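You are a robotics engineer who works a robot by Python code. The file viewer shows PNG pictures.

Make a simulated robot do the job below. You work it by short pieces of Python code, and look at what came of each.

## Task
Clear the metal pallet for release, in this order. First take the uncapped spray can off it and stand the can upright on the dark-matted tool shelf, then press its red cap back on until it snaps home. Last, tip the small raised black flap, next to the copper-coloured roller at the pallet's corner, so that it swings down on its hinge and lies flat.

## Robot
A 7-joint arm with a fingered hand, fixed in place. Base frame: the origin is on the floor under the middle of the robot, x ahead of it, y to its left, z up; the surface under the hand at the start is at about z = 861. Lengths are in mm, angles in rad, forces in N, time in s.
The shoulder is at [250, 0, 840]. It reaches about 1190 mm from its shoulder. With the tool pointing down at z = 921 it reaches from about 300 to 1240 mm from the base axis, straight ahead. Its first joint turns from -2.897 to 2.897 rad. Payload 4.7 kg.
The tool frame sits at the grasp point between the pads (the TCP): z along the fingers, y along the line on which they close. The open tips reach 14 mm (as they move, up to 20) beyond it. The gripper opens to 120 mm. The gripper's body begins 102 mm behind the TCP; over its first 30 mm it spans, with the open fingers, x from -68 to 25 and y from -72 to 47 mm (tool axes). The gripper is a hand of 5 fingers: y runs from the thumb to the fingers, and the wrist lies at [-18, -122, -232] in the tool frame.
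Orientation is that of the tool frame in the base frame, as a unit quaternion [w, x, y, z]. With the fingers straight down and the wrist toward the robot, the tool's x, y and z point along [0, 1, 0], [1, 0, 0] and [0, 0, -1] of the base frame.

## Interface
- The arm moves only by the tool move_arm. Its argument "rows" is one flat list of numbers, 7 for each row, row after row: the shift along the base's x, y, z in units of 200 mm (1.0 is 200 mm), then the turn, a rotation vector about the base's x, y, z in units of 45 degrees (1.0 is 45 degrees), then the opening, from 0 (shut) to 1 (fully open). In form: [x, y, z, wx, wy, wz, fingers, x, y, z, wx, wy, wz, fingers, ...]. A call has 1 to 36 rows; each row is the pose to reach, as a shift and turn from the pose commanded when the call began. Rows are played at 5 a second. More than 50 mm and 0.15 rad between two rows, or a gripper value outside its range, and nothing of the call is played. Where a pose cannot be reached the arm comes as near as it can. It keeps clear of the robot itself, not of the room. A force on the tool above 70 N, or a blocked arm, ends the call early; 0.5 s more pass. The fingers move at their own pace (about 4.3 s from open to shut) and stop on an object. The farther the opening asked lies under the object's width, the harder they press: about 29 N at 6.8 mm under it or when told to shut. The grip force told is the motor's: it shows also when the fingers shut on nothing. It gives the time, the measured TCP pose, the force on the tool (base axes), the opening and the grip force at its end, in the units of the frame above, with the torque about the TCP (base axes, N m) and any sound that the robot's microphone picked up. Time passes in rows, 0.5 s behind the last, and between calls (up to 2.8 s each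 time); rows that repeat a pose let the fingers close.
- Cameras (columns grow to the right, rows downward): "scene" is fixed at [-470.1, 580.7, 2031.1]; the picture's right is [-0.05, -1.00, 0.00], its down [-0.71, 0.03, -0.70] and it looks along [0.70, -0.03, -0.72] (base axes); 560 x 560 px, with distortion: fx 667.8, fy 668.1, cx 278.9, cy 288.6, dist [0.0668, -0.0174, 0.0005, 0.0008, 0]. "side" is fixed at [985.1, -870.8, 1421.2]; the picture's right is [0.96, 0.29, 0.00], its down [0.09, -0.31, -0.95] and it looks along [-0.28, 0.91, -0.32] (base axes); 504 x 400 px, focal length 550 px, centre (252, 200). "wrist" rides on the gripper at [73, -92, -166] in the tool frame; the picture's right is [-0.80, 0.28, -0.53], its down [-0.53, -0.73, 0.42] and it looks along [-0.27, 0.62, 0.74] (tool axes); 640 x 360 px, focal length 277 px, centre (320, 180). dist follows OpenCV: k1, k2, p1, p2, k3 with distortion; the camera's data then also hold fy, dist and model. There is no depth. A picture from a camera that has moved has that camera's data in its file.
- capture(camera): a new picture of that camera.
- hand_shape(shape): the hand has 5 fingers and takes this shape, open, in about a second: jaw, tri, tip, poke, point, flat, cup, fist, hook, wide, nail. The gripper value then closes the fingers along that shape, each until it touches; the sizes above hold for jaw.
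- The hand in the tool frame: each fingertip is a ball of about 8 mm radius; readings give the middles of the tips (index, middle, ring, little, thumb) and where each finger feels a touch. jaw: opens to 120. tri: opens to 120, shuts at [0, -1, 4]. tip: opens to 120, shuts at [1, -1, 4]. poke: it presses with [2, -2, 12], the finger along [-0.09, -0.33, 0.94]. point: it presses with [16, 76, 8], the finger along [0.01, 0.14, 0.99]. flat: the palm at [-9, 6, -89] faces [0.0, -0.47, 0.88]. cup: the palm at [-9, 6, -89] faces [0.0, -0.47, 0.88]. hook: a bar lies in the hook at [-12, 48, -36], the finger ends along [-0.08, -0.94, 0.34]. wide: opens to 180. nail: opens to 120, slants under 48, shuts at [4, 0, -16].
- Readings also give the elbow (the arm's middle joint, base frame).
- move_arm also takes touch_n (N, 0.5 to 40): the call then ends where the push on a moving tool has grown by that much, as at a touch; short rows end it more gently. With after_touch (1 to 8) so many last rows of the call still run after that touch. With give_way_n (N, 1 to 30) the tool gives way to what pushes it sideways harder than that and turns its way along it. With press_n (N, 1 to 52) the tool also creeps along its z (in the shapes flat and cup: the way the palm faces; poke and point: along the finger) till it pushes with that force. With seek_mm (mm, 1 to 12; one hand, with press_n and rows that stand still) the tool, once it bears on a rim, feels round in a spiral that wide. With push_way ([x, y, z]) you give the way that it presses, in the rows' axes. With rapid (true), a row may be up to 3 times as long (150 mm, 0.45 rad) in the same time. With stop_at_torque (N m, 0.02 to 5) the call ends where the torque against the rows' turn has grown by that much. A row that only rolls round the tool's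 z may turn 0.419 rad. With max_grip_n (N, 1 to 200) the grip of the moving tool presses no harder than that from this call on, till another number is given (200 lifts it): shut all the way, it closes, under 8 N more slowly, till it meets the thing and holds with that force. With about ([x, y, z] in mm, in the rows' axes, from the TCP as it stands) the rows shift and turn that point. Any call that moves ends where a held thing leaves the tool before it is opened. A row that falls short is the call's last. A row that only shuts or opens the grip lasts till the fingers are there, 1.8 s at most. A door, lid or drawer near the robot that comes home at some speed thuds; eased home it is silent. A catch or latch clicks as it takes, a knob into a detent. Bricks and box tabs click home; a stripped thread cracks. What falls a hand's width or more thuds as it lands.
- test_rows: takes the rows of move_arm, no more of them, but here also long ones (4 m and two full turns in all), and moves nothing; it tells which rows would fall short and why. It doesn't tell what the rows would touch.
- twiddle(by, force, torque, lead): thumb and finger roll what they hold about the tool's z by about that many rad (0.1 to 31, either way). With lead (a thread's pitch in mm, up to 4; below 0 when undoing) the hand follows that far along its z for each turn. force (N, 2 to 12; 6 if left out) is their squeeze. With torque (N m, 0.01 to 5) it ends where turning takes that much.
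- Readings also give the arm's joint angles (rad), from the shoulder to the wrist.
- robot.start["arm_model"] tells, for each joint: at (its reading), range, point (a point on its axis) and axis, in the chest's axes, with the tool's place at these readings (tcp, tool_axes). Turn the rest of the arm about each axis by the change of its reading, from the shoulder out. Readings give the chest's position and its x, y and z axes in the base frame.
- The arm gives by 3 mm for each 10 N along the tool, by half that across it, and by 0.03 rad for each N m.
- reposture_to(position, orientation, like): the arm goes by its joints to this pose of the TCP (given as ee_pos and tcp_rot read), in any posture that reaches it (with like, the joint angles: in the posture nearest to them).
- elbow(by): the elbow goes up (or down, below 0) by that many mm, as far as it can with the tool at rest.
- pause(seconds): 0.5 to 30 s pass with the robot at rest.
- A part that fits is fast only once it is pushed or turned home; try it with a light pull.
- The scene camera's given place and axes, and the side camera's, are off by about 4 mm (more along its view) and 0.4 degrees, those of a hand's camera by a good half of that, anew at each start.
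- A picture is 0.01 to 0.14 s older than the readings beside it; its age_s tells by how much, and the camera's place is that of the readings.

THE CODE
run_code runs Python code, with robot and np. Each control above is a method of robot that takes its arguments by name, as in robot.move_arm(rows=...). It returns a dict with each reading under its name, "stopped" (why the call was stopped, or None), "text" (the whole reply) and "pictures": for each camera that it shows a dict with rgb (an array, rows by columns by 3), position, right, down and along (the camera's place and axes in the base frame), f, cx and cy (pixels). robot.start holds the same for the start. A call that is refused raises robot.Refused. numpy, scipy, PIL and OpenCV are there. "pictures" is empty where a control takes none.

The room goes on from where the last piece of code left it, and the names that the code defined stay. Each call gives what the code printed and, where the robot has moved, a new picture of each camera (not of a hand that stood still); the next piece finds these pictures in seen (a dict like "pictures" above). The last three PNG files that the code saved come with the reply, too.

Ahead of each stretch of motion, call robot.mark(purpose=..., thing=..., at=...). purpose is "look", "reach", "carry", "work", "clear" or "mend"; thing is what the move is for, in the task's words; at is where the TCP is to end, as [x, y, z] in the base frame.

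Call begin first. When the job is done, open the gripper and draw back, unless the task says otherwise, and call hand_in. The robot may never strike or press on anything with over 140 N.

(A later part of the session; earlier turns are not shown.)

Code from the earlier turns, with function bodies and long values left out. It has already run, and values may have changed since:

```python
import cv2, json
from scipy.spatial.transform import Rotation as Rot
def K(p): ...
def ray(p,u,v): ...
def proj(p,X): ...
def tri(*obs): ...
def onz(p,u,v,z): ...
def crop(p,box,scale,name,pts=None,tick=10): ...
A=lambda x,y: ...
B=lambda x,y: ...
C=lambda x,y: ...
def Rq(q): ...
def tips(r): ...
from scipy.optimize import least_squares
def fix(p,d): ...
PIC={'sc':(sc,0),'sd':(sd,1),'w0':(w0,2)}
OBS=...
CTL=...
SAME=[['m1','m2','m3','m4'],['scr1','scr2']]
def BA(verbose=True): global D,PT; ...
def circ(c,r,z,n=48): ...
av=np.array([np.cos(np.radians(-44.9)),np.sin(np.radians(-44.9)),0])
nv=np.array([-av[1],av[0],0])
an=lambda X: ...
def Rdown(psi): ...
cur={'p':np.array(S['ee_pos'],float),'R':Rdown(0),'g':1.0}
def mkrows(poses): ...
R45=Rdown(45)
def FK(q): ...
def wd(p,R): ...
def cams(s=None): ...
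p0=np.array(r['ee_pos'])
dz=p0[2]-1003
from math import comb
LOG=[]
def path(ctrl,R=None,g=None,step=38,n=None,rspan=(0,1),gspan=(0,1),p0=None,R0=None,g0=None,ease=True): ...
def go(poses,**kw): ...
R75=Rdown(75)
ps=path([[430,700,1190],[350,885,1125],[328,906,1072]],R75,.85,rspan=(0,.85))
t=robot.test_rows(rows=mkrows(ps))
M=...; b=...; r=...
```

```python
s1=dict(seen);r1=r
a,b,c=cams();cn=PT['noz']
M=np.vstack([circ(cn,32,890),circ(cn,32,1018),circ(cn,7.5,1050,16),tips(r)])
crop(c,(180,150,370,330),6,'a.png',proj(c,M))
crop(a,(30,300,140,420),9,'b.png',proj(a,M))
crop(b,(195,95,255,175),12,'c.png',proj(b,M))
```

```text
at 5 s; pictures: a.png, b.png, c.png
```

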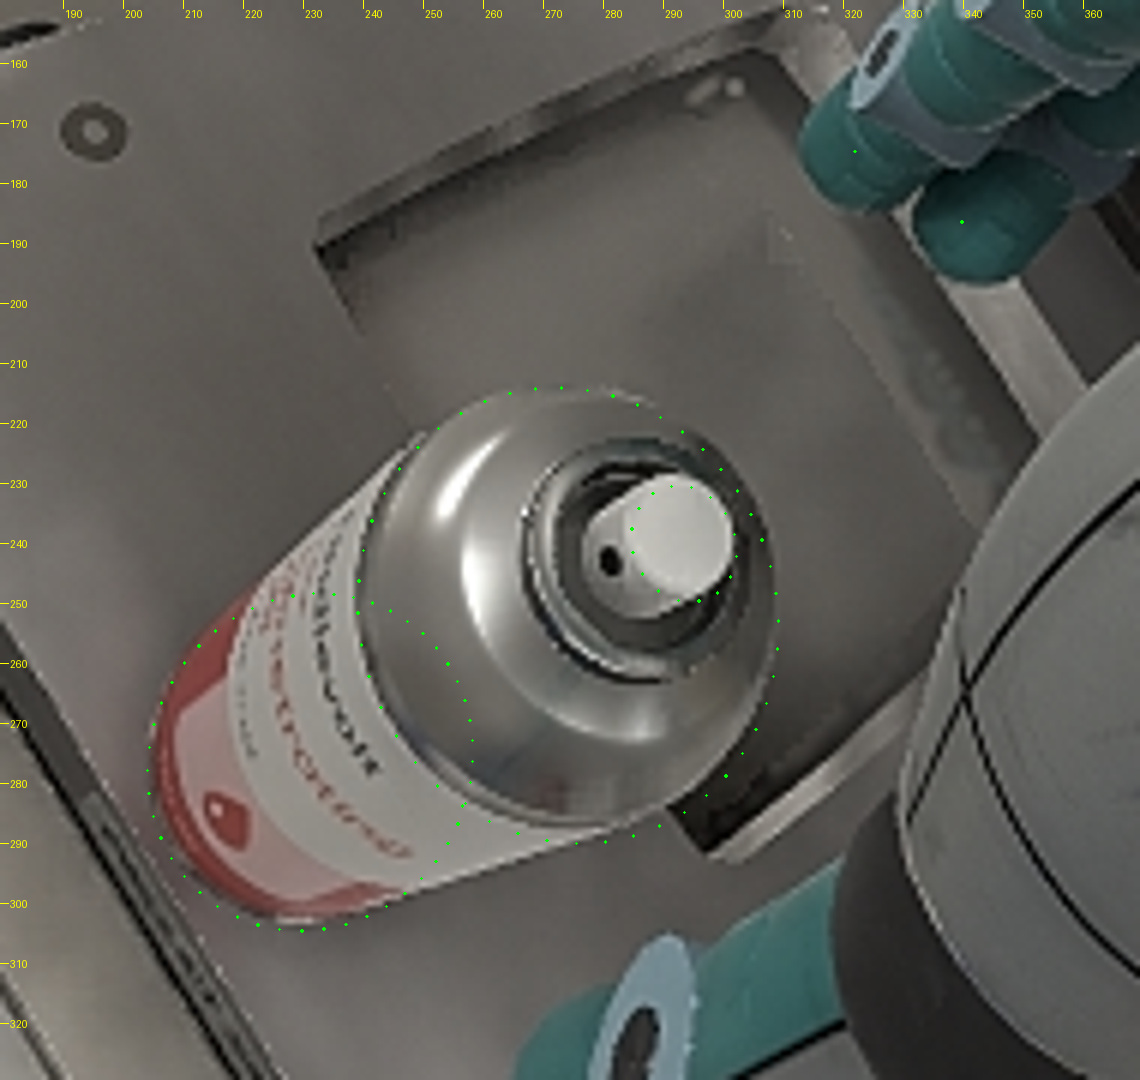

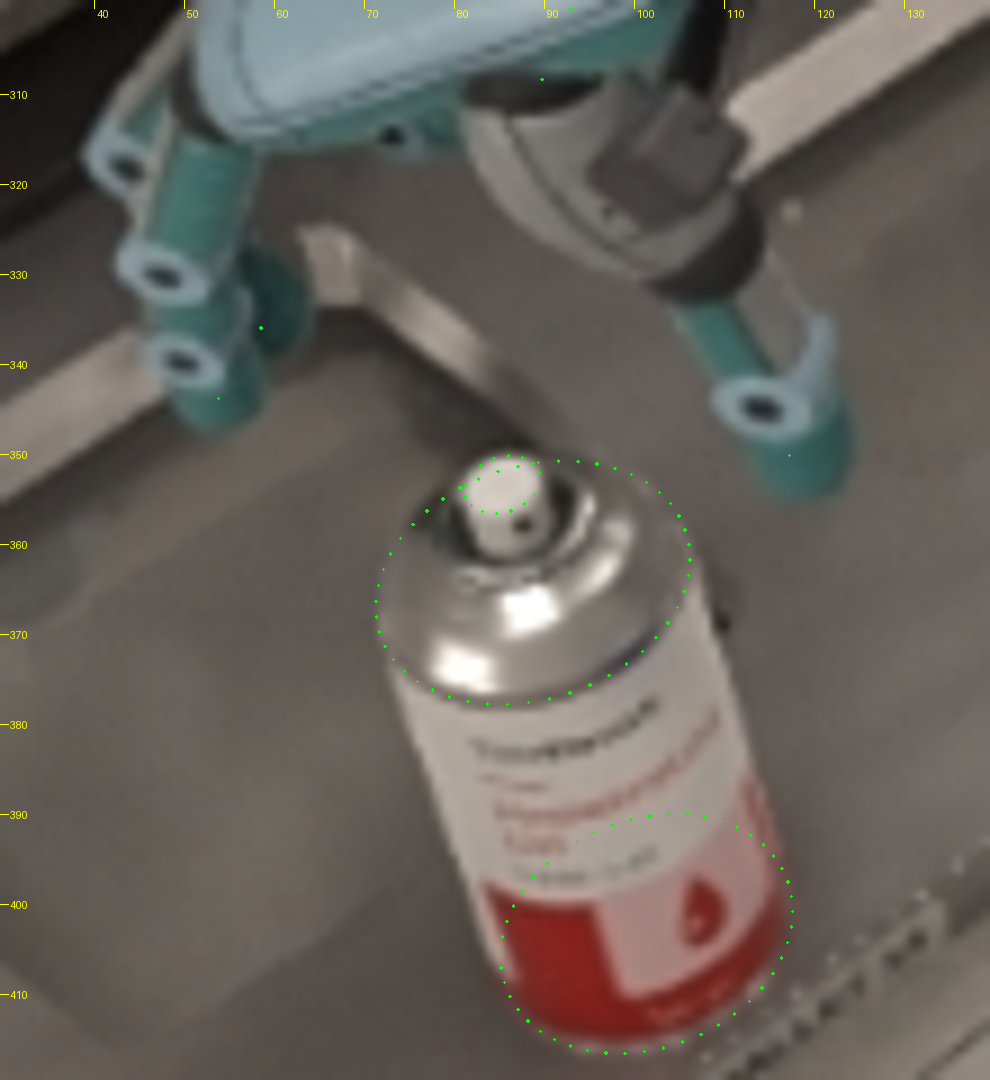

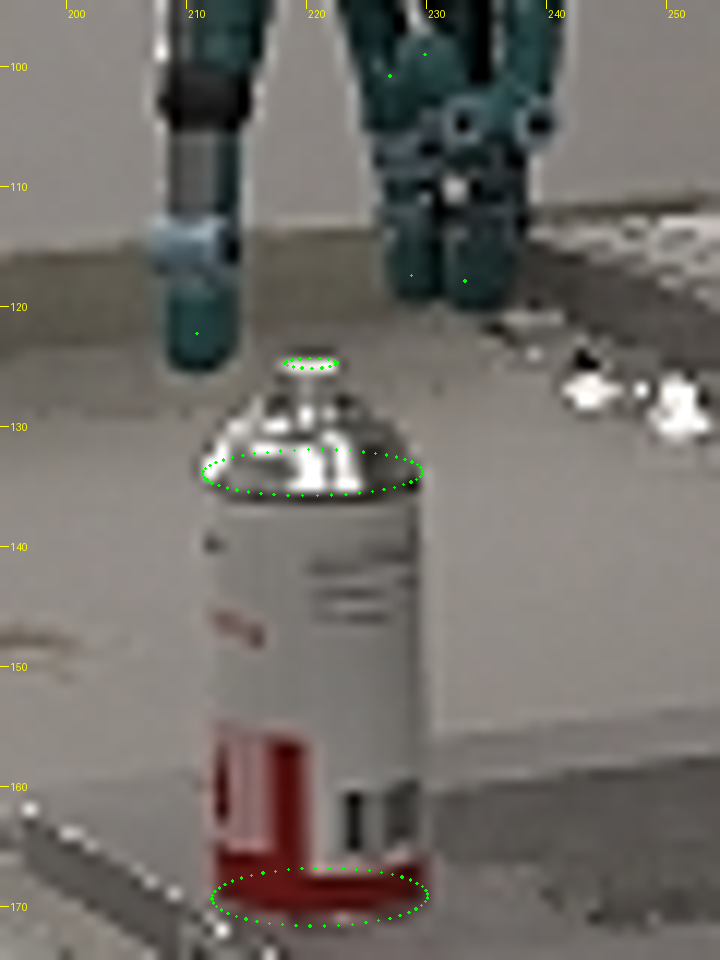

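```python
PIC['w1']=(s1['wrist'],2);T1=tips(r1)
OBS['noz'].append(('w1',292.6,238.8,.4))
OBS['ring3']=[('sc',136/4-.5,200+956/4-.5,.4),('w1',195,171.3,.4)]
SAME[-1].append('ring3')
CTL+=[('sc',T1[4],118.7,349.8,.8),('sc',T1[0],53.7,342.8,.8),('sd',T1[4],211.2,122.5,.5),('sd',T1[0],229.2,117.2,.6)]
BA(False);print(PT['noz'],PT['cap'],PT['ring'],PT['m1'])
cn=PT['noz']
ps=path([[cn[0],cn[1],1050],[cn[0],cn[1],1007]],g=.70,n=6)
r=go(ps+[(ps[-1][0],R75,0.40)],max_grip_n=25)
```

```text
[ 321.1   910.88 1049.71] [473.94 262.27 904.96] [511.64 710.45 889.35] [521.51 479.3  859.22]
t: 8.2
ee_pos: [320.8, 911.7, 1006.6]
tcp_rot: [-0.002, 0.129, 0.992, -0.002]
contact_force: [0.4, -0.5, 0.7]
wrist_torque: [-0.03, 0.0, 0.02]
opening: 55.6
grasp_force: 25.0
shape: tri
fingertips: [[9.6, 38.1, 4.6], [-10.7, 37.4, 4.0], [-28.7, -8.6, -73.7], [-42.7, -8.9, -80.8], [0.4, -37.2, 3.0]]
touch: [[9.3, 32.9, 5.2], [-8.9, 32.1, 3.9], -, -, [-0.3, -30.9, 2.5]]
joint angles: [-1.497, 0.745, -0.007, 0.771, -0.131, 1.002, 0.223]
elbow: [275.6, 356.6, 1172.1]
joints allow a turn about the tool's z of: [0.698, -0.873]
chest position: [249.3, -0.1, 840.1]
chest axes: [[1.0, 0.0, -0.0001], [0.0, 1.0, -0.0003], [0.0001, 0.0003, 1.0]]
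at 8 s; pictures: scene, wrist, side
```

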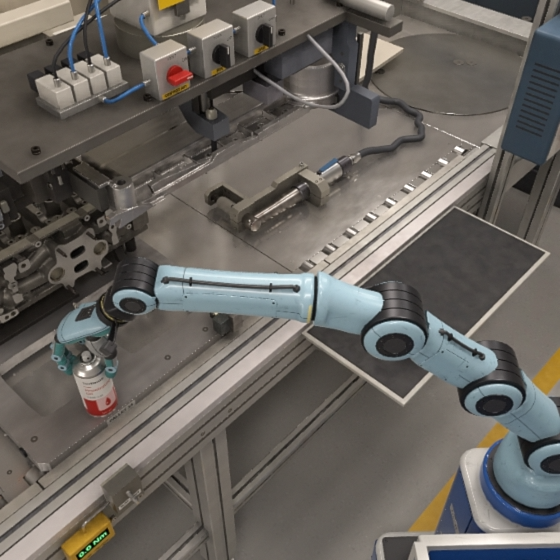

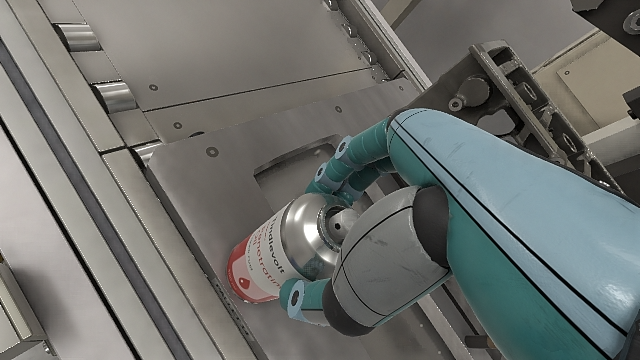

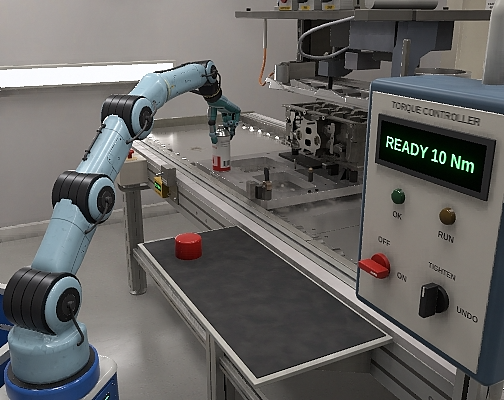

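```python
s2=dict(seen);r2=r
tgt=290*av+580*nv;print(tgt)
robot.mark(purpose='carry',thing='uncapped spray can',at=[float(tgt[0]),float(tgt[1]),977])
p0=cur['p']
ps=path([p0+[0,0,60],p0+[0,-10,110],[450,600,1110],[tgt[0],tgt[1],1130],[tgt[0],tgt[1],1060],[tgt[0],tgt[1],987]],R45,n=32,rspan=(.1,.85))
print([(p.round().tolist(),round(wd(p,R))) for p,R,g in ps])
t=robot.test_rows(rows=mkrows(ps));print(t['text'])
if 'every row is in reach' in t['text']:
    r=go(ps)
```

```text
[614.82 206.13   0.  ]
[([321.0, 911.0, 1009.0], 887), ([321.0, 911.0, 1016.0], 890), ([322.0, 909.0, 1027.0], 894), ([324.0, 904.0, 1042.0], 896), ([329.0, 891.0, 1056.0], 892), ([337.0, 871.0, 1068.0], 882), ([347.0, 846.0, 1077.0], 866), ([359.0, 816.0, 1085.0], 847), ([373.0, 783.0, 1091.0], 825), ([387.0, 750.0, 1095.0], 804), ([400.0, 717.0, 1098.0], 782), ([414.0, 684.0, 1100.0], 762), ([428.0, 651.0, 1102.0], 741), ([442.0, 618.0, 1103.0], 722), ([455.0, 586.0, 1104.0], 703), ([469.0, 553.0, 1104.0], 684), ([483.0, 520.0, 1104.0], 667), ([497.0, 487.0, 1103.0], 651), ([511.0, 454.0, 1101.0], 635), ([525.0, 421.0, 1099.0], 621), ([539.0, 388.0, 1096.0], 607), ([552.0, 355.0, 1091.0], 594), ([566.0, 323.0, 1086.0], 581), ([579.0, 290.0, 1078.0], 569), ([592.0, 261.0, 1068.0], 557), ([602.0, 237.0, 1055.0], 545), ([609.0, 219.0, 1040.0], 532), ([613.0, 210.0, 1022.0], 518), ([615.0, 207.0, 1007.0], 506), ([615.0, 206.0, 996.0], 497), ([615.0, 206.0, 989.0], 492), ([615.0, 206.0, 987.0], 490)]
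every row is in reach
fingertips at the last pose, as now bent (base frame): [[635.0, 240.0, 982.0], [650.0, 225.0, 983.0], [630.0, 180.0, 1061.0], [639.0, 169.0, 1068.0], [589.0, 180.0, 984.0]]
t: 15.0
ee_pos: [615.1, 205.0, 987.8]
tcp_rot: [-0.002, 0.381, 0.924, -0.002]
contact_force: [0.5, -0.1, -3.4]
wrist_torque: [0.01, -0.03, -0.01]
opening: 55.1
grasp_force: 24.9
shape: tri
fingertips: [[9.6, 38.1, 4.6], [-10.7, 36.4, 4.7], [-29.8, -5.0, -78.2], [-44.1, -6.5, -83.6], [0.8, -37.7, 3.2]]
touch: [[9.6, 32.9, 4.6], [-8.3, 31.7, 4.9], -, -, [1.3, -31.2, 3.1]]
joint angles: [-0.353, -0.428, 0.201, 2.1, 0.396, 0.712, -0.663]
elbow: [139.7, -40.1, 1311.2]
joints allow a turn about the tool's z of: [3.142, -2.618]
chest position: [249.3, -0.2, 840.1]
chest axes: [[1.0, 0.0, -0.0001], [0.0, 1.0, -0.0001], [0.0001, 0.0001, 1.0]]
at 15 s; pictures: scene, wrist, side
```

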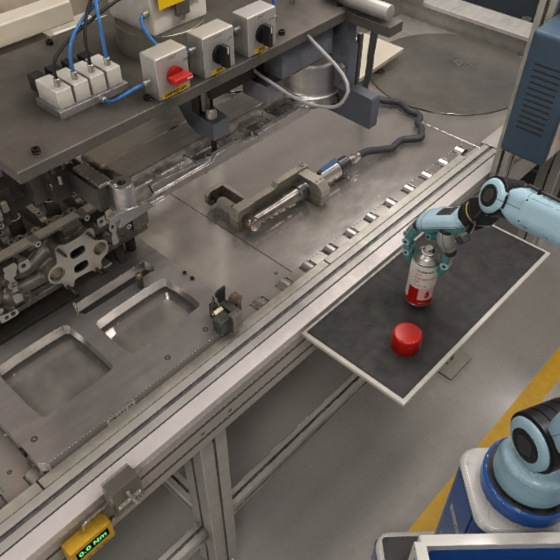

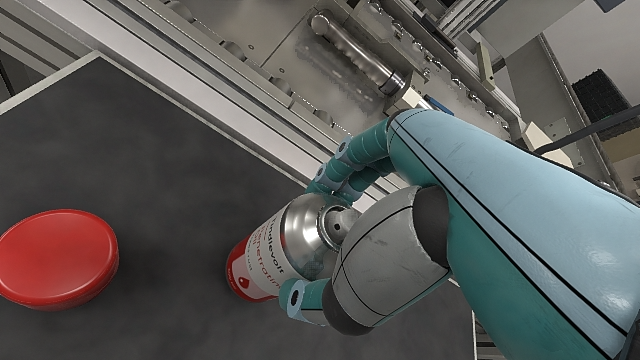

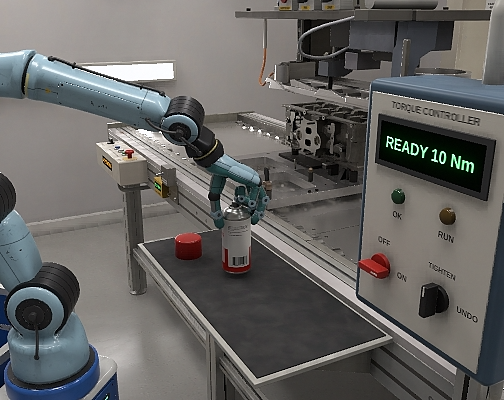

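```python
s3=dict(seen);r3=r
ps=[(np.array([tgt[0],tgt[1],z]),R45,.4) for z in (984,981,979,977.5,976,974.5,973)]
r=go(ps,touch_n=3)
```

```text
t: 16.9
ee_pos: [614.8, 206.3, 977.5]
tcp_rot: [-0.002, 0.381, 0.924, -0.002]
contact_force: [1.2, 1.2, -1.6]
wrist_torque: [0.02, -0.01, 0.03]
opening: 55.0
grasp_force: 25.4
shape: tri
fingertips: [[9.6, 38.1, 4.6], [-10.7, 36.4, 4.7], [-29.8, -5.0, -78.2], [-44.1, -6.5, -83.6], [0.8, -37.7, 3.2]]
touch: [[8.9, 32.7, 4.7], [-9.5, 32.5, 4.3], -, -, [0.7, -31.6, 2.8]]
joint angles: [-0.351, -0.428, 0.213, 2.11, 0.407, 0.693, -0.679]
elbow: [143.1, -34.8, 1307.8]
joints allow a turn about the tool's z of: [0.175, -2.618]
chest position: [249.3, -0.2, 840.1]
chest axes: [[1.0, 0.0, -0.0001], [0.0, 1.0, -0.0001], [0.0001, 0.0001, 1.0]]
stopped in row 7: the force on the tool changed by as much as was asked; the commanded pose now lies on the row's line, as far along as the tool got
at 17 s; pictures: scene, wrist, side
```

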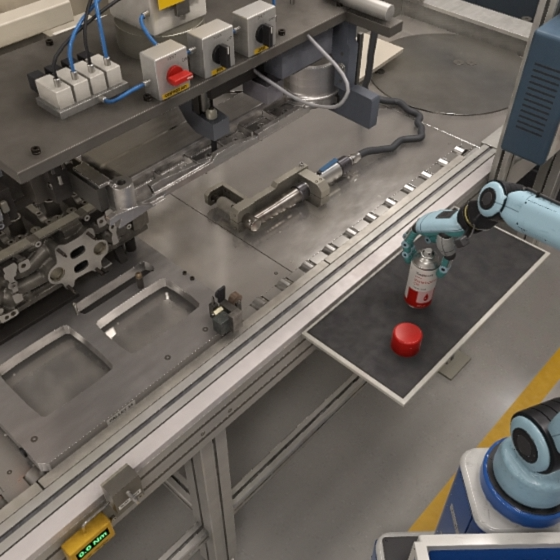

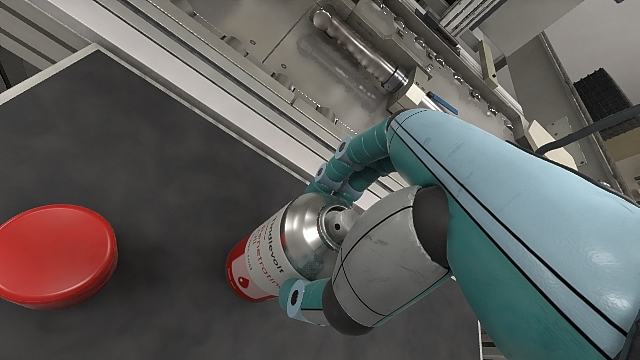

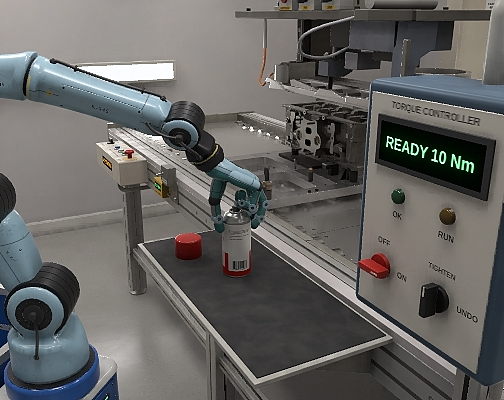

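```python
s4=dict(seen);r4=r
a,b,c=cams();cp=PT['cap'];cc=np.array(r['ee_pos'])
M=np.vstack([circ(cp,32.3,860),circ(cp,31,905),circ(cc,31.5,860.3),circ(cc,31.5,988.5),circ(cc,7.5,1020.5,16),PT['m1']])
crop(c,(0,170,380,340),3,'a.png',proj(c,M))
crop(a,(380,225,470,365),7,'b.png',proj(a,M))
crop(b,(165,185,275,285),9,'c.png',proj(b,M))
print(proj(c,PT['m1']))
```

```text
[[94.65 46.15]]
at 17 s; pictures: a.png, b.png, c.png
```

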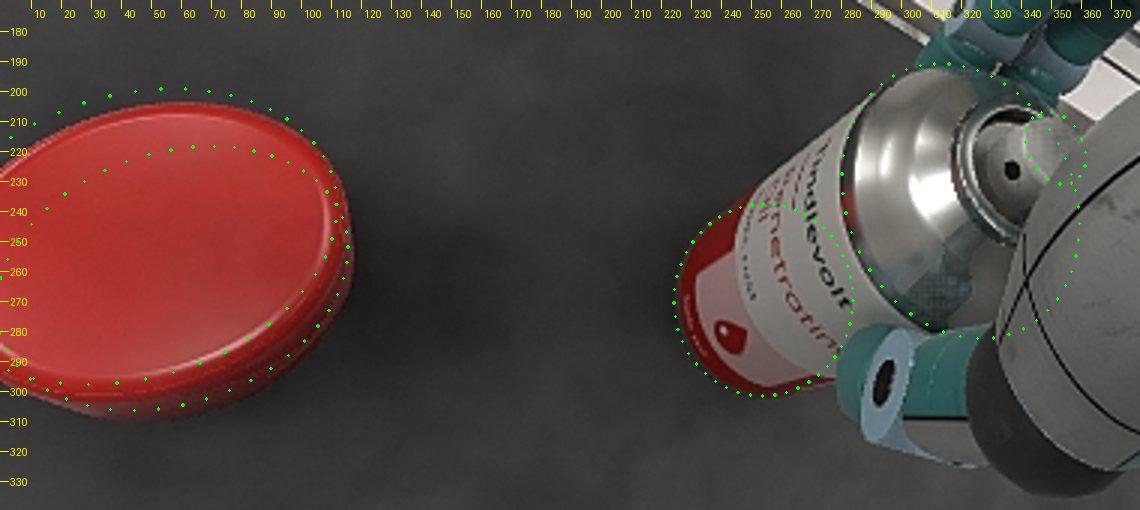

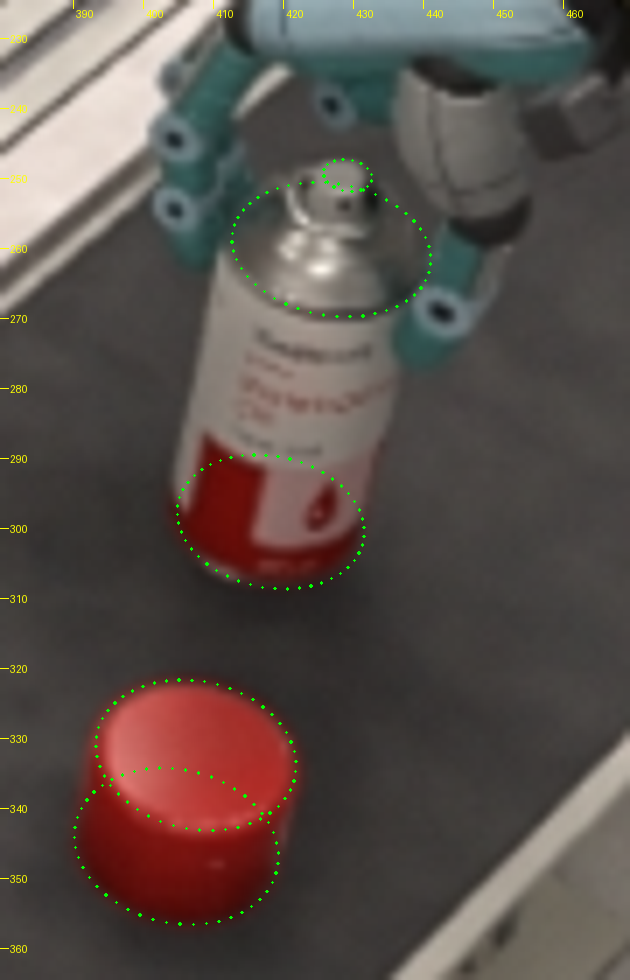

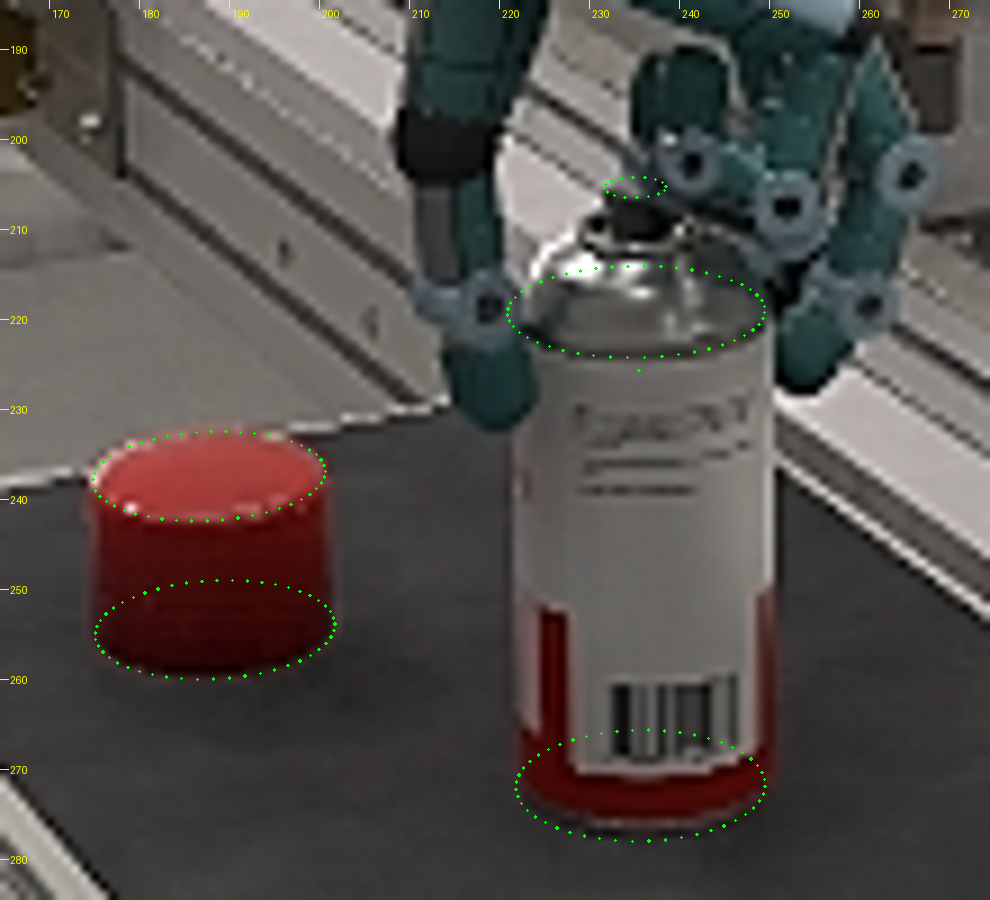

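```python
from scipy.spatial import ConvexHull
from scipy import ndimage as ndi
def red_contour(p,box,thr=None,up=4):
    im=np.asarray(p['rgb']).astype(np.float32)[box[1]:box[3],box[0]:box[2]]
    f=(im[...,0]-im[...,1])/(im[...,0]+im[...,1]+20)
    f=cv2.resize(f,None,fx=up,fy=up,interpolation=cv2.INTER_LINEAR)
    m=(f>(thr or .2)).astype(np.uint8)
    cs,_=cv2.findContours(m,cv2.RETR_EXTERNAL,cv2.CHAIN_APPROX_NONE)
    c=max(cs,key=cv2.contourArea)[:,0].astype(float)
    k=(c[:,0]>up)&(c[:,1]>up)&(c[:,0]<m.shape[1]-up)&(c[:,1]<m.shape[0]-up)
    c=(c[k]+.5)/up-.5+box[:2]
    return c[::max(1,len(c)//60)]
def hull_dist(uv,pts):
    h=ConvexHull(uv);return (pts@h.equations[:,:2].T+h.equations[:,2]).max(1)
def capmodel(x,y,z0,h,rb,rt,f=3):
    return np.vstack([circ((x,y),rb,z0,72)]+[circ((x,y),rt-f+f*np.cos(t),z0+h-f+f*np.sin(t),72) for t in np.linspace(0,np.pi/2,4)])
views=[(fix(s3['wrist'],D[2]),(0,190,140,325)),(fix(s4['wrist'],D[2]),(0,190,140,325)),(fix(s4['scene'],D[0]),(380,315,430,365)),(fix(s4['side'],D[1]),(165,222,210,268))]
con=[red_contour(p,b) for p,b in views]
def f(x):
    M=capmodel(x[0],x[1],860.5,x[2],x[3],x[4])
    return np.concatenate([hull_dist(proj(p,M),c) for (p,b),c in zip(views,con)])
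s=least_squares(f,[473,261,44,32,31]);print(s.x,np.std(s.fun))
capx=s.x
crop(views[1][0],(0,190,140,325),7,'a.png',np.vstack([con[1],proj(views[1][0],capmodel(s.x[0],s.x[1],860.5,*s.x[2:]))]))
crop(views[1][0],(70,25,120,70),14,'b.png',proj(views[1][0],PT['m1']))
```

```text
[474.78 260.    43.92  32.44  31.92] 0.6639312929988093
at 17 s; pictures: a.png, b.png
```

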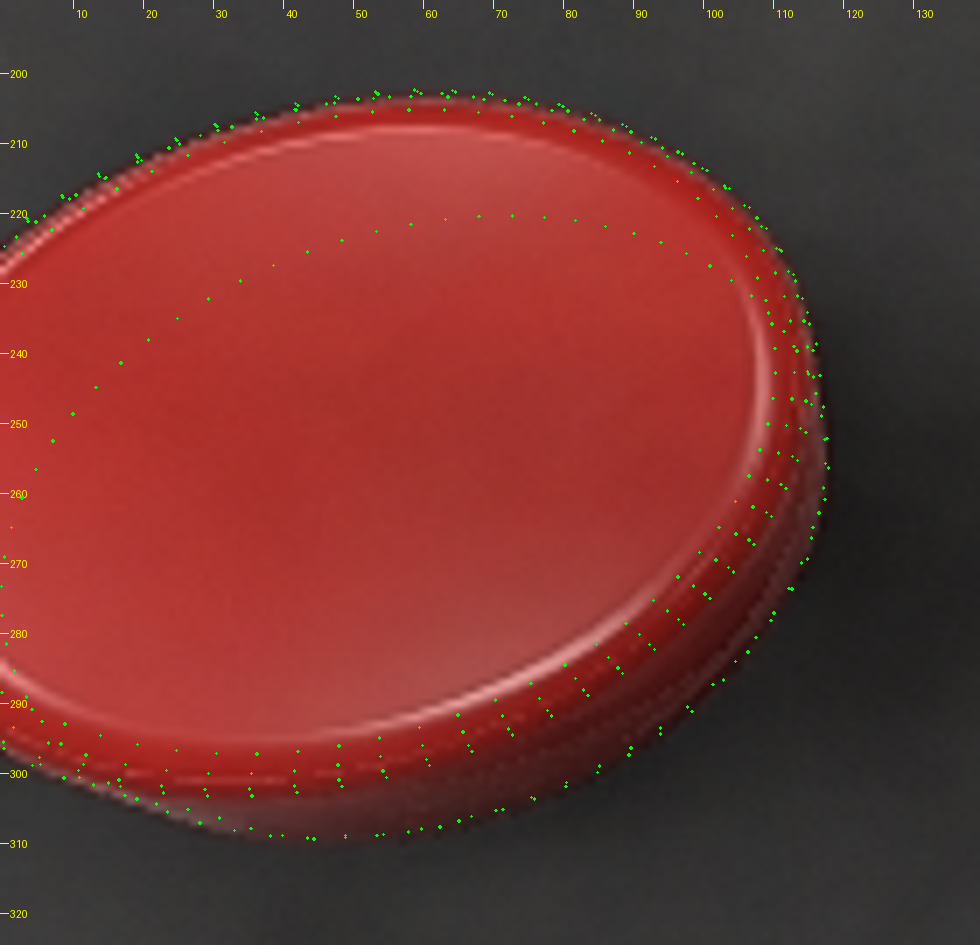

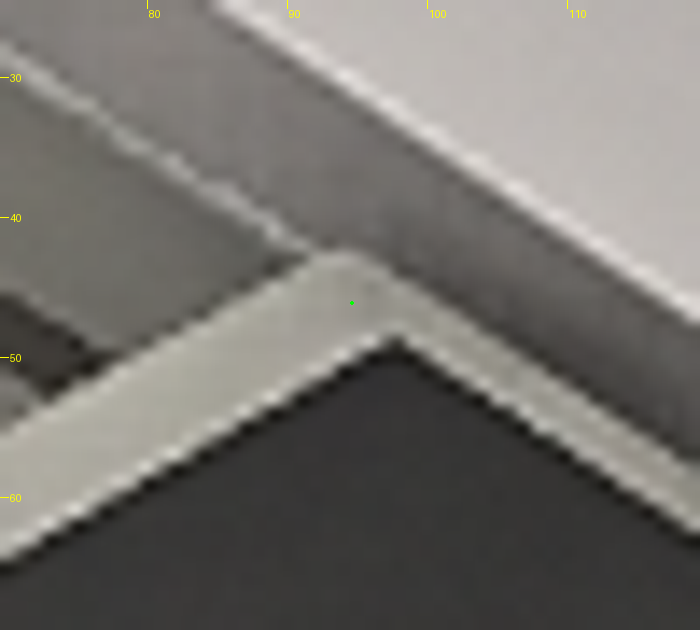

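```python
def fw(x):
    M=capmodel(x[0],x[1],860.5,x[2],x[3],x[4])
    return hull_dist(proj(views[1][0],M),con[1])
s=least_squares(fw,capx);print(s.x,np.std(s.fun))
uv=proj(views[1][0],[s.x[0],s.x[1],860.5+s.x[2]])[0];print(uv)
PIC['w4']=(s4['wrist'],2)
OBS['m1'].append(('w4',97.8,48.7,.4))
OBS['cap'].append(('w4',uv[0],uv[1],.6))
T4=tips(r4)
CTL+=[('sd',T4[4],219.3,227.8,.5),('sc',T4[4],439.7,273.3,.6)]
BA()
views=[(fix(s3['wrist'],D[2]),(0,190,140,325)),(fix(s4['wrist'],D[2]),(0,190,140,325)),(fix(s4['scene'],D[0]),(380,315,430,365)),(fix(s4['side'],D[1]),(165,222,210,268))]
def f(x):
    M=capmodel(x[0],x[1],x[5],x[2],x[3],x[4])
    return np.concatenate([hull_dist(proj(p,M),c) for (p,b),c in zip(views,con)])
s=least_squares(f,[473,261,44,32,31,860]);print(s.x,np.std(s.fun));capx=s.x
```

```text
[475.34 258.85  46.06  31.58  31.61] 0.27134153608387956
[ 54.03 248.69]
[[-0.99  4.94 -2.43 -2.36 -5.36 -9.62]
 [ 1.02  0.89  2.01 -2.19 -2.98 -3.43]
 [-0.02  0.51  1.37 -1.56  5.22  0.56]] 17.94871423860038
noz [ 321.15  911.24 1049.3 ] [0.82 0.73 1.44] [('sc', [0.1, 0.1]), ('sd', [0.1, -0.1]), ('w1', [-0.0, -0.0])]
cap [474.99 260.04 904.06] [0.68 0.65 1.14] [('sc', [0.7, -0.0]), ('sd', [-0.1, 0.2]), ('w4', [-0.0, -0.3])]
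scr1 [693.01 768.28 891.72] [1.16 0.92 1.3 ] [('sc', [0.0, -0.0]), ('sd', [0.1, -0.1]), ('w0', [-0.0, 0.0])]
scr2 [673.81 748.92 891.72] [1.12 0.89 1.3 ] [('sc', [-0.0, -0.1]), ('sd', [0.0, 0.1]), ('w0', [-0.0, 0.1])]
pin [651.1  868.25 931.4 ] [1.44 1.36 1.87] [('sc', [-0.2, -0.3]), ('sd', [-0.0, 0.1]), ('w0', [-0.0, 0.3])]
ring [512.5  710.77 888.78] [0.88 0.73 1.25] [('sc', [-0.1, 0.1]), ('w0', [0.1, 0.0])]
m1 [523.7  478.48 857.95] [0.67 0.93 0.8 ] [('sc', [0.1, 0.1]), ('sd', [0.4, 0.4]), ('w0', [0.8, -0.4]), ('w4', [-0.2, -0.2])]
m2 [335.29 289.5  858.05] [1.29 1.22 0.83] [('sc', [-0.2, -0.2]), ('sd', [-0.5, 0.3])]
m3 [962.71  44.32 858.  ] [1.45 1.68 0.83] [('sc', [0.0, -0.3]), ('sd', [-0.1, -0.1])]
m4 [ 772.52 -147.28  858.05] [1.34 1.92 0.84] [('sd', [0.2, -0.0]), ('w0', [-0.1, 0.5])]
ring2 [435.17 788.47 888.71] [1.09 1.02 1.24] [('sc', [0.1, 0.0]), ('sd', [0.0, -0.3])]
ring3 [ 244.27 1029.05  888.78] [0.65 0.9  1.26] [('sc', [-0.1, 0.1]), ('w1', [0.0, 0.1])]
[('sc', [-0.1, -0.1]), ('sc', [0.4, 0.3]), ('sc', [-0.1, 0.5]), ('sd', [0.4, 0.4]), ('sd', [-0.2, 0.3]), ('w0', [0.2, 0.4]), ('w0', [-0.3, -0.0]), ('w0', [0.0, 0.5]), ('sc', [-1.0, -0.3]), ('sc', [0.8, 0.3]), ('sd', [-0.1, -0.3]), ('sd', [-0.3, 0.2]), ('sd', [0.0, -0.5]), ('sc', [-0.1, -0.5])]
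[474.76 260.19  45.57  32.18  32.03 858.66] 0.5633683372217675
at 17 s; pictures: none, as the robot has not moved
```

```python
canxy=np.array(r4['ee_pos'])[:2]+(R45@np.array([.2,1.0,0]))[:2];print(canxy)
cp=np.array([474.9,260.1,889.])-R45@np.array([0,1.0,0])
p0=cur['p'].copy()
op=[(p0,R45,.76)]
ps=path([p0+[0,0,70],p0+[0,0,135],[cp[0],cp[1],1110],[cp[0],cp[1],1000],cp],g0=.76,g=.74,n=17)
HP=np.array([[10,54,5],[-10,54,5],[0,-54,3],[-31,25,-36],[-31,0,-38],[-50,20,-46],[-10,70,-45],[-60,30,-100]])
def clr(p,R):
    X=p+HP@R.T;d=np.linalg.norm(X[:,:2]-canxy,axis=1)
    return min(np.hypot(np.maximum(d-rr,0),np.maximum(X[:,2]-zz,0)).min() for rr,zz in[(32,990),(26,1001),(17,1010),(8,1021)])-10
print([(p.round().tolist(),round(clr(p,R))) for p,R,g in ps])
t=robot.test_rows(rows=mkrows(op+ps));print(t['text'])
if 'every row is in reach' in t['text'] and min(clr(p,R) for p,R,g in ps)>8:
    robot.mark(purpose='clear',thing='uncapped spray can',at=[float(x) for x in p0])
    r=go(op)
    robot.mark(purpose='reach',thing='red cap',at=[float(x) for x in cp])
    r=go(ps+[(cp,R45,.40)],max_grip_n=29)
```

```text
[615.37 207.15]
[([615.0, 206.0, 981.0], 7), ([615.0, 206.0, 991.0], 12), ([614.0, 207.0, 1007.0], 15), ([610.0, 208.0, 1030.0], 25), ([599.0, 212.0, 1055.0], 38), ([578.0, 220.0, 1071.0], 48), ([552.0, 230.0, 1074.0], 59), ([527.0, 239.0, 1065.0], 68), ([507.0, 247.0, 1047.0], 70), ([493.0, 252.0, 1023.0], 72), ([484.0, 256.0, 997.0], 64), ([478.0, 258.0, 970.0], 56), ([475.0, 259.0, 942.0], 54), ([474.0, 259.0, 919.0], 49), ([474.0, 259.0, 902.0], 43), ([474.0, 259.0, 892.0], 42), ([474.0, 259.0, 889.0], 42)]
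every row is in reach
fingertips at the last pose, as now bent (base frame): [[494.0, 293.0, 885.0], [508.0, 277.0, 886.0], [492.0, 234.0, 968.0], [501.0, 224.0, 974.0], [447.0, 233.0, 887.0]]
at 17 s; pictures: scene, wrist, side
```

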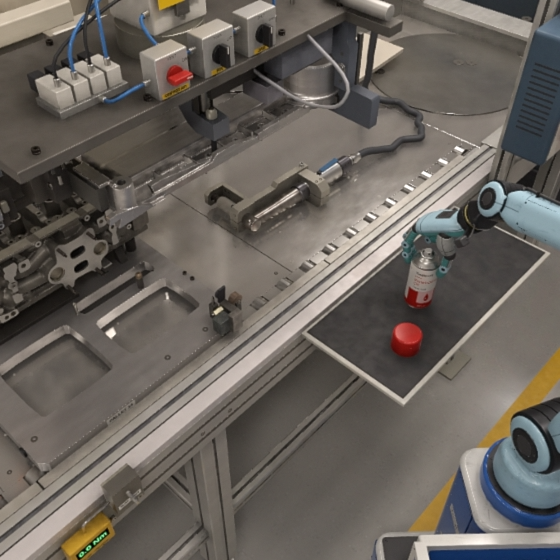

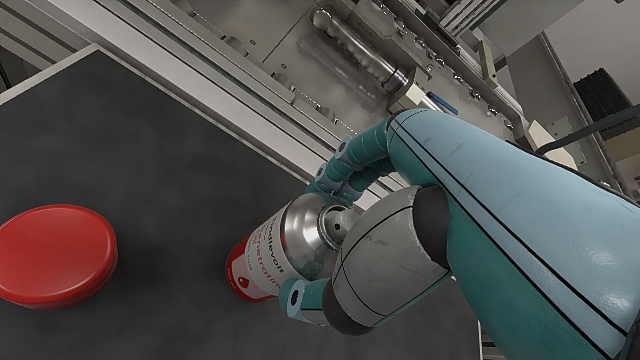

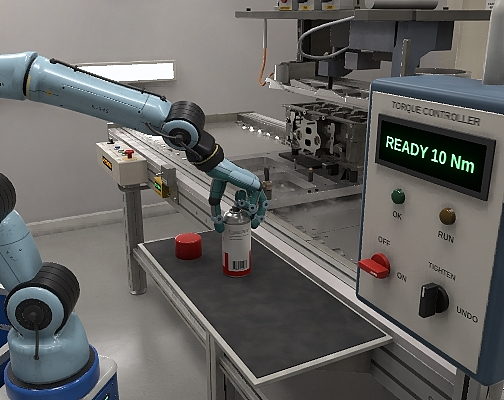

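```python
robot.mark(purpose='clear',thing='uncapped spray can',at=[float(x) for x in p0])
r=go(op);r5=r
s5={'wrist':robot.capture(camera='wrist')['pictures']['wrist']}
if r['opening']>80 and not r['stopped']:
    robot.mark(purpose='reach',thing='red cap',at=[float(x) for x in cp])
    r=go(ps+[(cp,R45,.40)],max_grip_n=29)
```

```text
t: 18.8
ee_pos: [615.1, 205.5, 978.5]
tcp_rot: [-0.002, 0.381, 0.924, -0.002]
contact_force: [0.3, -0.3, 0.2]
mean force: [0.11, 0.35, -0.38]
wrist_torque: [0.01, -0.01, 0.02]
opening: 92.2
grasp_force: 0.2
shape: tri
fingertips: [[10.9, 54.3, 4.8], [-11.1, 53.8, 5.6], [-29.0, -8.4, -66.0], [-43.1, -10.1, -73.4], [-0.2, -56.6, 3.9]]
joint angles: [-0.353, -0.429, 0.213, 2.112, 0.407, 0.693, -0.677]
elbow: [146.7, -39.9, 1310.4]
joints allow a turn about the tool's z of: [0.175, -2.618]
chest position: [249.3, -0.2, 840.1]
chest axes: [[1.0, 0.0, -0.0001], [0.0, 1.0, 0.0], [0.0001, 0.0, 1.0]]
t: 24.2
ee_pos: [475.3, 259.2, 889.9]
tcp_rot: [0.0, 0.382, 0.924, 0.0]
contact_force: [1.7, -0.6, -0.7]
wrist_torque: [0.02, 0.0, 0.01]
opening: 52.3
grasp_force: 24.0
shape: tri
fingertips: [[11.9, 35.8, 5.4], [-10.2, 35.0, 5.6], [-28.8, -8.8, -72.4], [-43.0, -9.3, -79.7], [0.0, -38.7, 4.0]]
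touch: [[9.7, 30.8, 5.4], [-9.2, 29.9, 5.6], -, -, [0.9, -32.0, 4.3]]
joint angles: [-0.813, -0.667, 0.349, 2.353, -0.035, 0.459, 0.052]
elbow: [122.6, -136.5, 1274.6]
joints allow a turn about the tool's z of: [0.0, 0.0]
chest position: [249.3, -0.3, 840.1]
chest axes: [[1.0, 0.0, -0.0001], [0.0, 1.0, 0.0], [0.0001, 0.0, 1.0]]
at 24 s; pictures: scene, wrist, side
```

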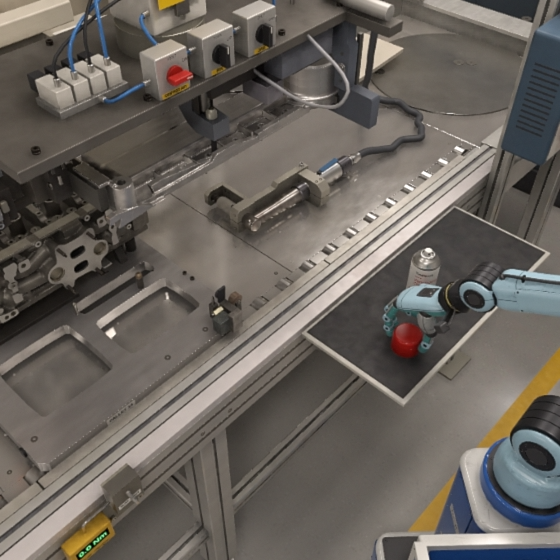

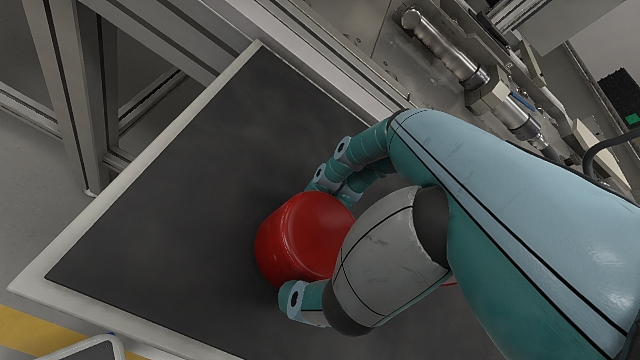

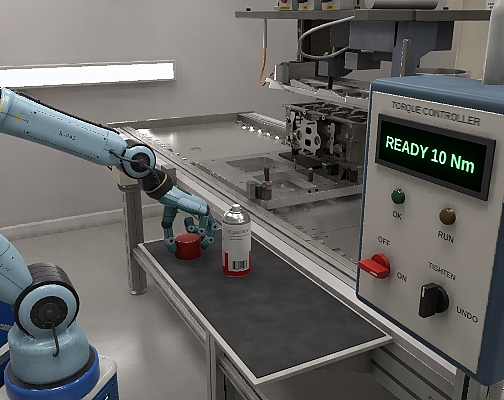

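```python
s6=dict(seen);r6=r
a,b,c=cams();w5=fix(s5['wrist'],D[2])
M=np.vstack([circ(canxy,31.3,859.5),circ(canxy,31.3,988),circ(canxy,7.5,1020,16)])
crop(w5,(210,170,380,320),6,'a.png',proj(w5,M))
cc=np.array(r6['ee_pos'])+R45@np.array([0.5,-1,0])
M2=np.vstack([circ(cc,32,859.5),circ(cc,32,901),circ(cc,29,904)])
crop(c,(230,160,400,310),6,'b.png',proj(c,M2))
crop(b,(160,190,270,285),10,'c.png',proj(b,np.vstack([M,M2])))
```

```text
at 24 s; pictures: a.png, b.png, c.png
```

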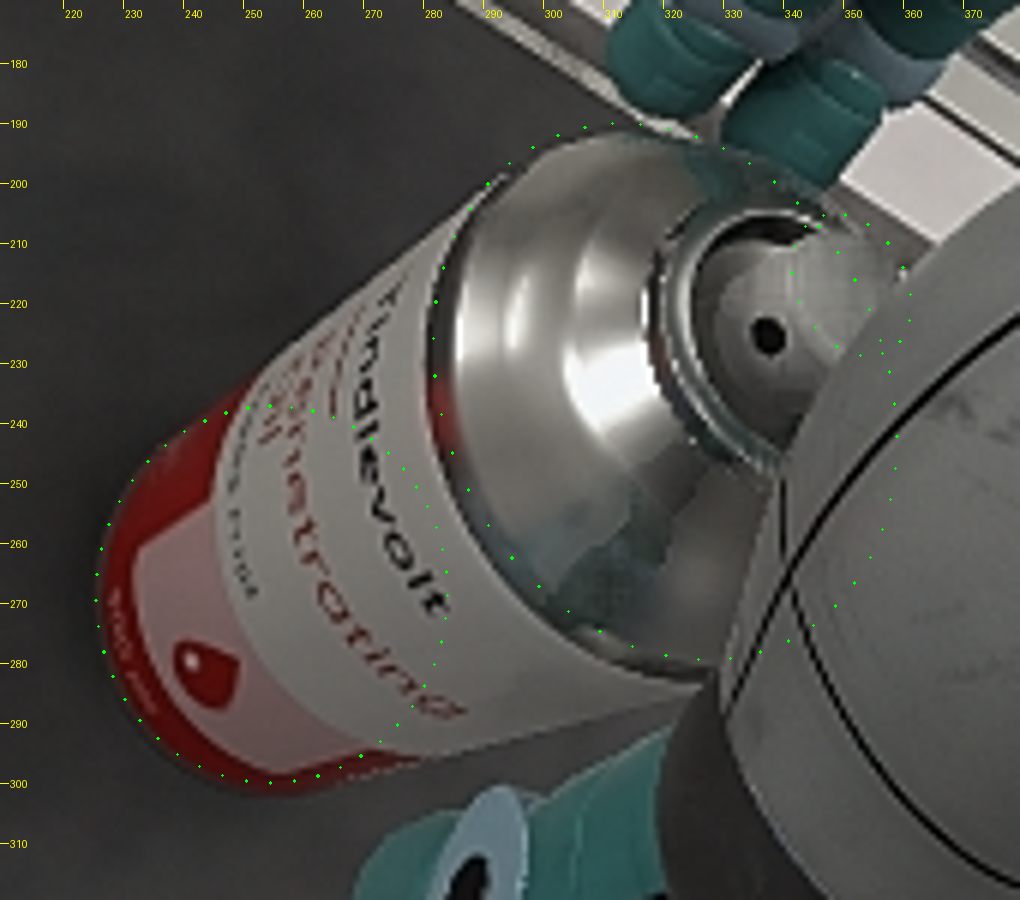

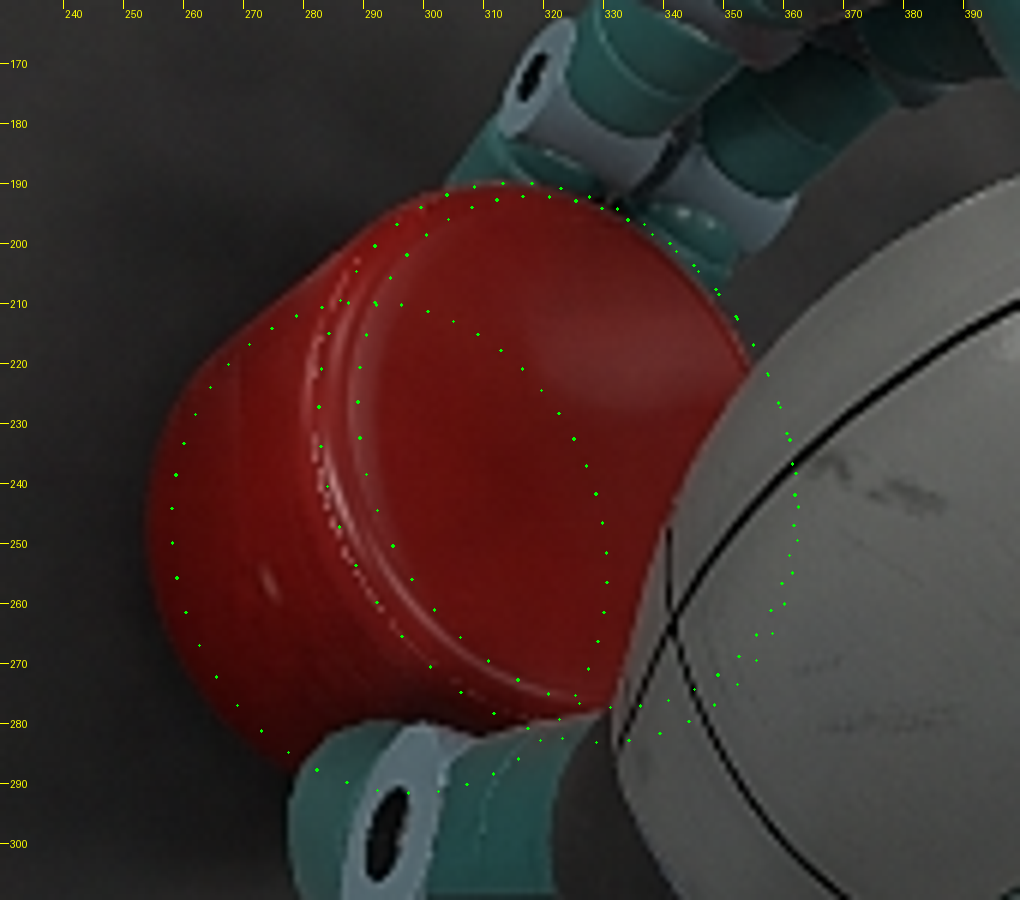

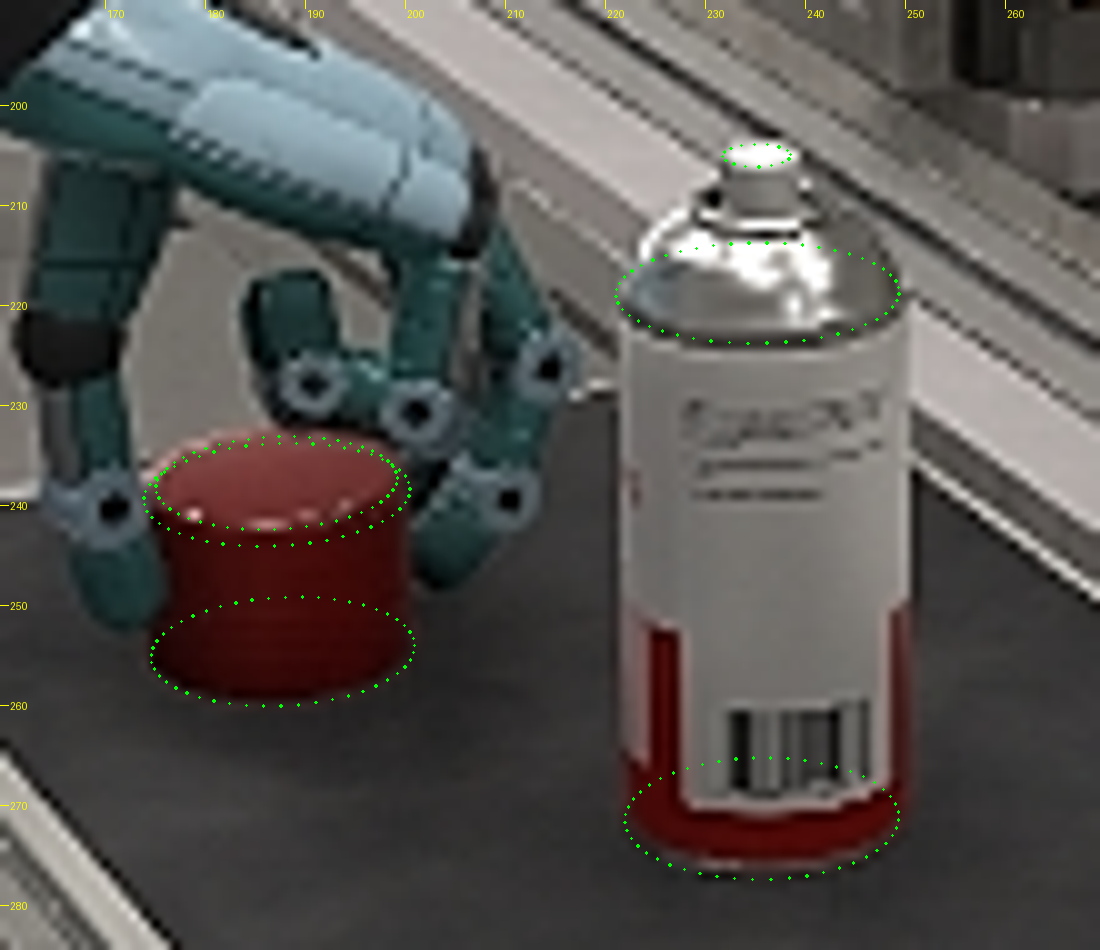

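```python
cv=lambda L,b,s:np.array(L,float)/s-.5+b
sil=cv([(300,339),(400,257),(480,192),(420,760),(550,731),(680,700),(97,590),(133,715),(200,774),(275,795),(120,488)],(210,170),6)
seam=cv([(424,360),(440,478),(500,577),(600,660),(690,687),(452,245)],(210,170),6)
def fc(x):
    body=np.vstack([circ(x,x[2],x[4],90),circ(x,x[2],x[3],90)])
    sd_=hull_dist(proj(b,body),np.array([[221.4,235],[221.7,262],[250.4,235],[250.5,262],[236,276.6]]))
    return np.r_[hull_dist(proj(w5,body),sil),hull_dist(proj(w5,circ(x,x[2],x[3],90)),seam),sd_,(x[4]-861)/1.]
s=least_squares(fc,[615,206,32,987,861]);print(s.x,s.fun);canfit=s.x
cc6=red_contour(c,(230,160,400,310),.25)
k=((cc6[:,0]<274)|(cc6[:,1]<216));cc6=cc6[k]
def fcap(x):
    M=capmodel(x[0],x[1],x[4],x[2],x[3],x[3])
    return np.r_[hull_dist(proj(c,M),cc6),(x[4]-861)*3,(x[3]-32)*3]
s=least_squares(fcap,[474,259,43,32,861]);print(s.x,np.std(s.fun))
print('cap in tool',R45.T@(np.array([s.x[0],s.x[1],s.x[4]])-r6['ee_pos']))
print('can in tool at set-down',R45.T@(np.array([canfit[0],canfit[1],861])-r4['ee_pos']))
crop(a,(380,225,470,365),7,'b.png',proj(a,np.vstack([circ(canfit,canfit[2],canfit[3]),circ(canfit,canfit[2],canfit[4]),circ(canfit,7.5,1020,16)])))
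```

```text
[616.2  205.86  32.53 985.1  861.1 ] [-0.18 -0.13 -0.16 -0.82 -0.03  0.44  0.28 -0.02 -0.27 -0.11  1.55 -0.34
  0.55 -0.06  0.04  0.39 -0.82 -0.43 -0.26  0.26  0.4  -0.77  0.1 ]
[470.36 259.57  42.85  32.05 861.01] 0.39409214808634097
cap in tool [ 3.75 -3.23 28.89]
can in tool at set-down [ -1.3    0.68 116.5 ]
at 24 s; pictures: b.png
```

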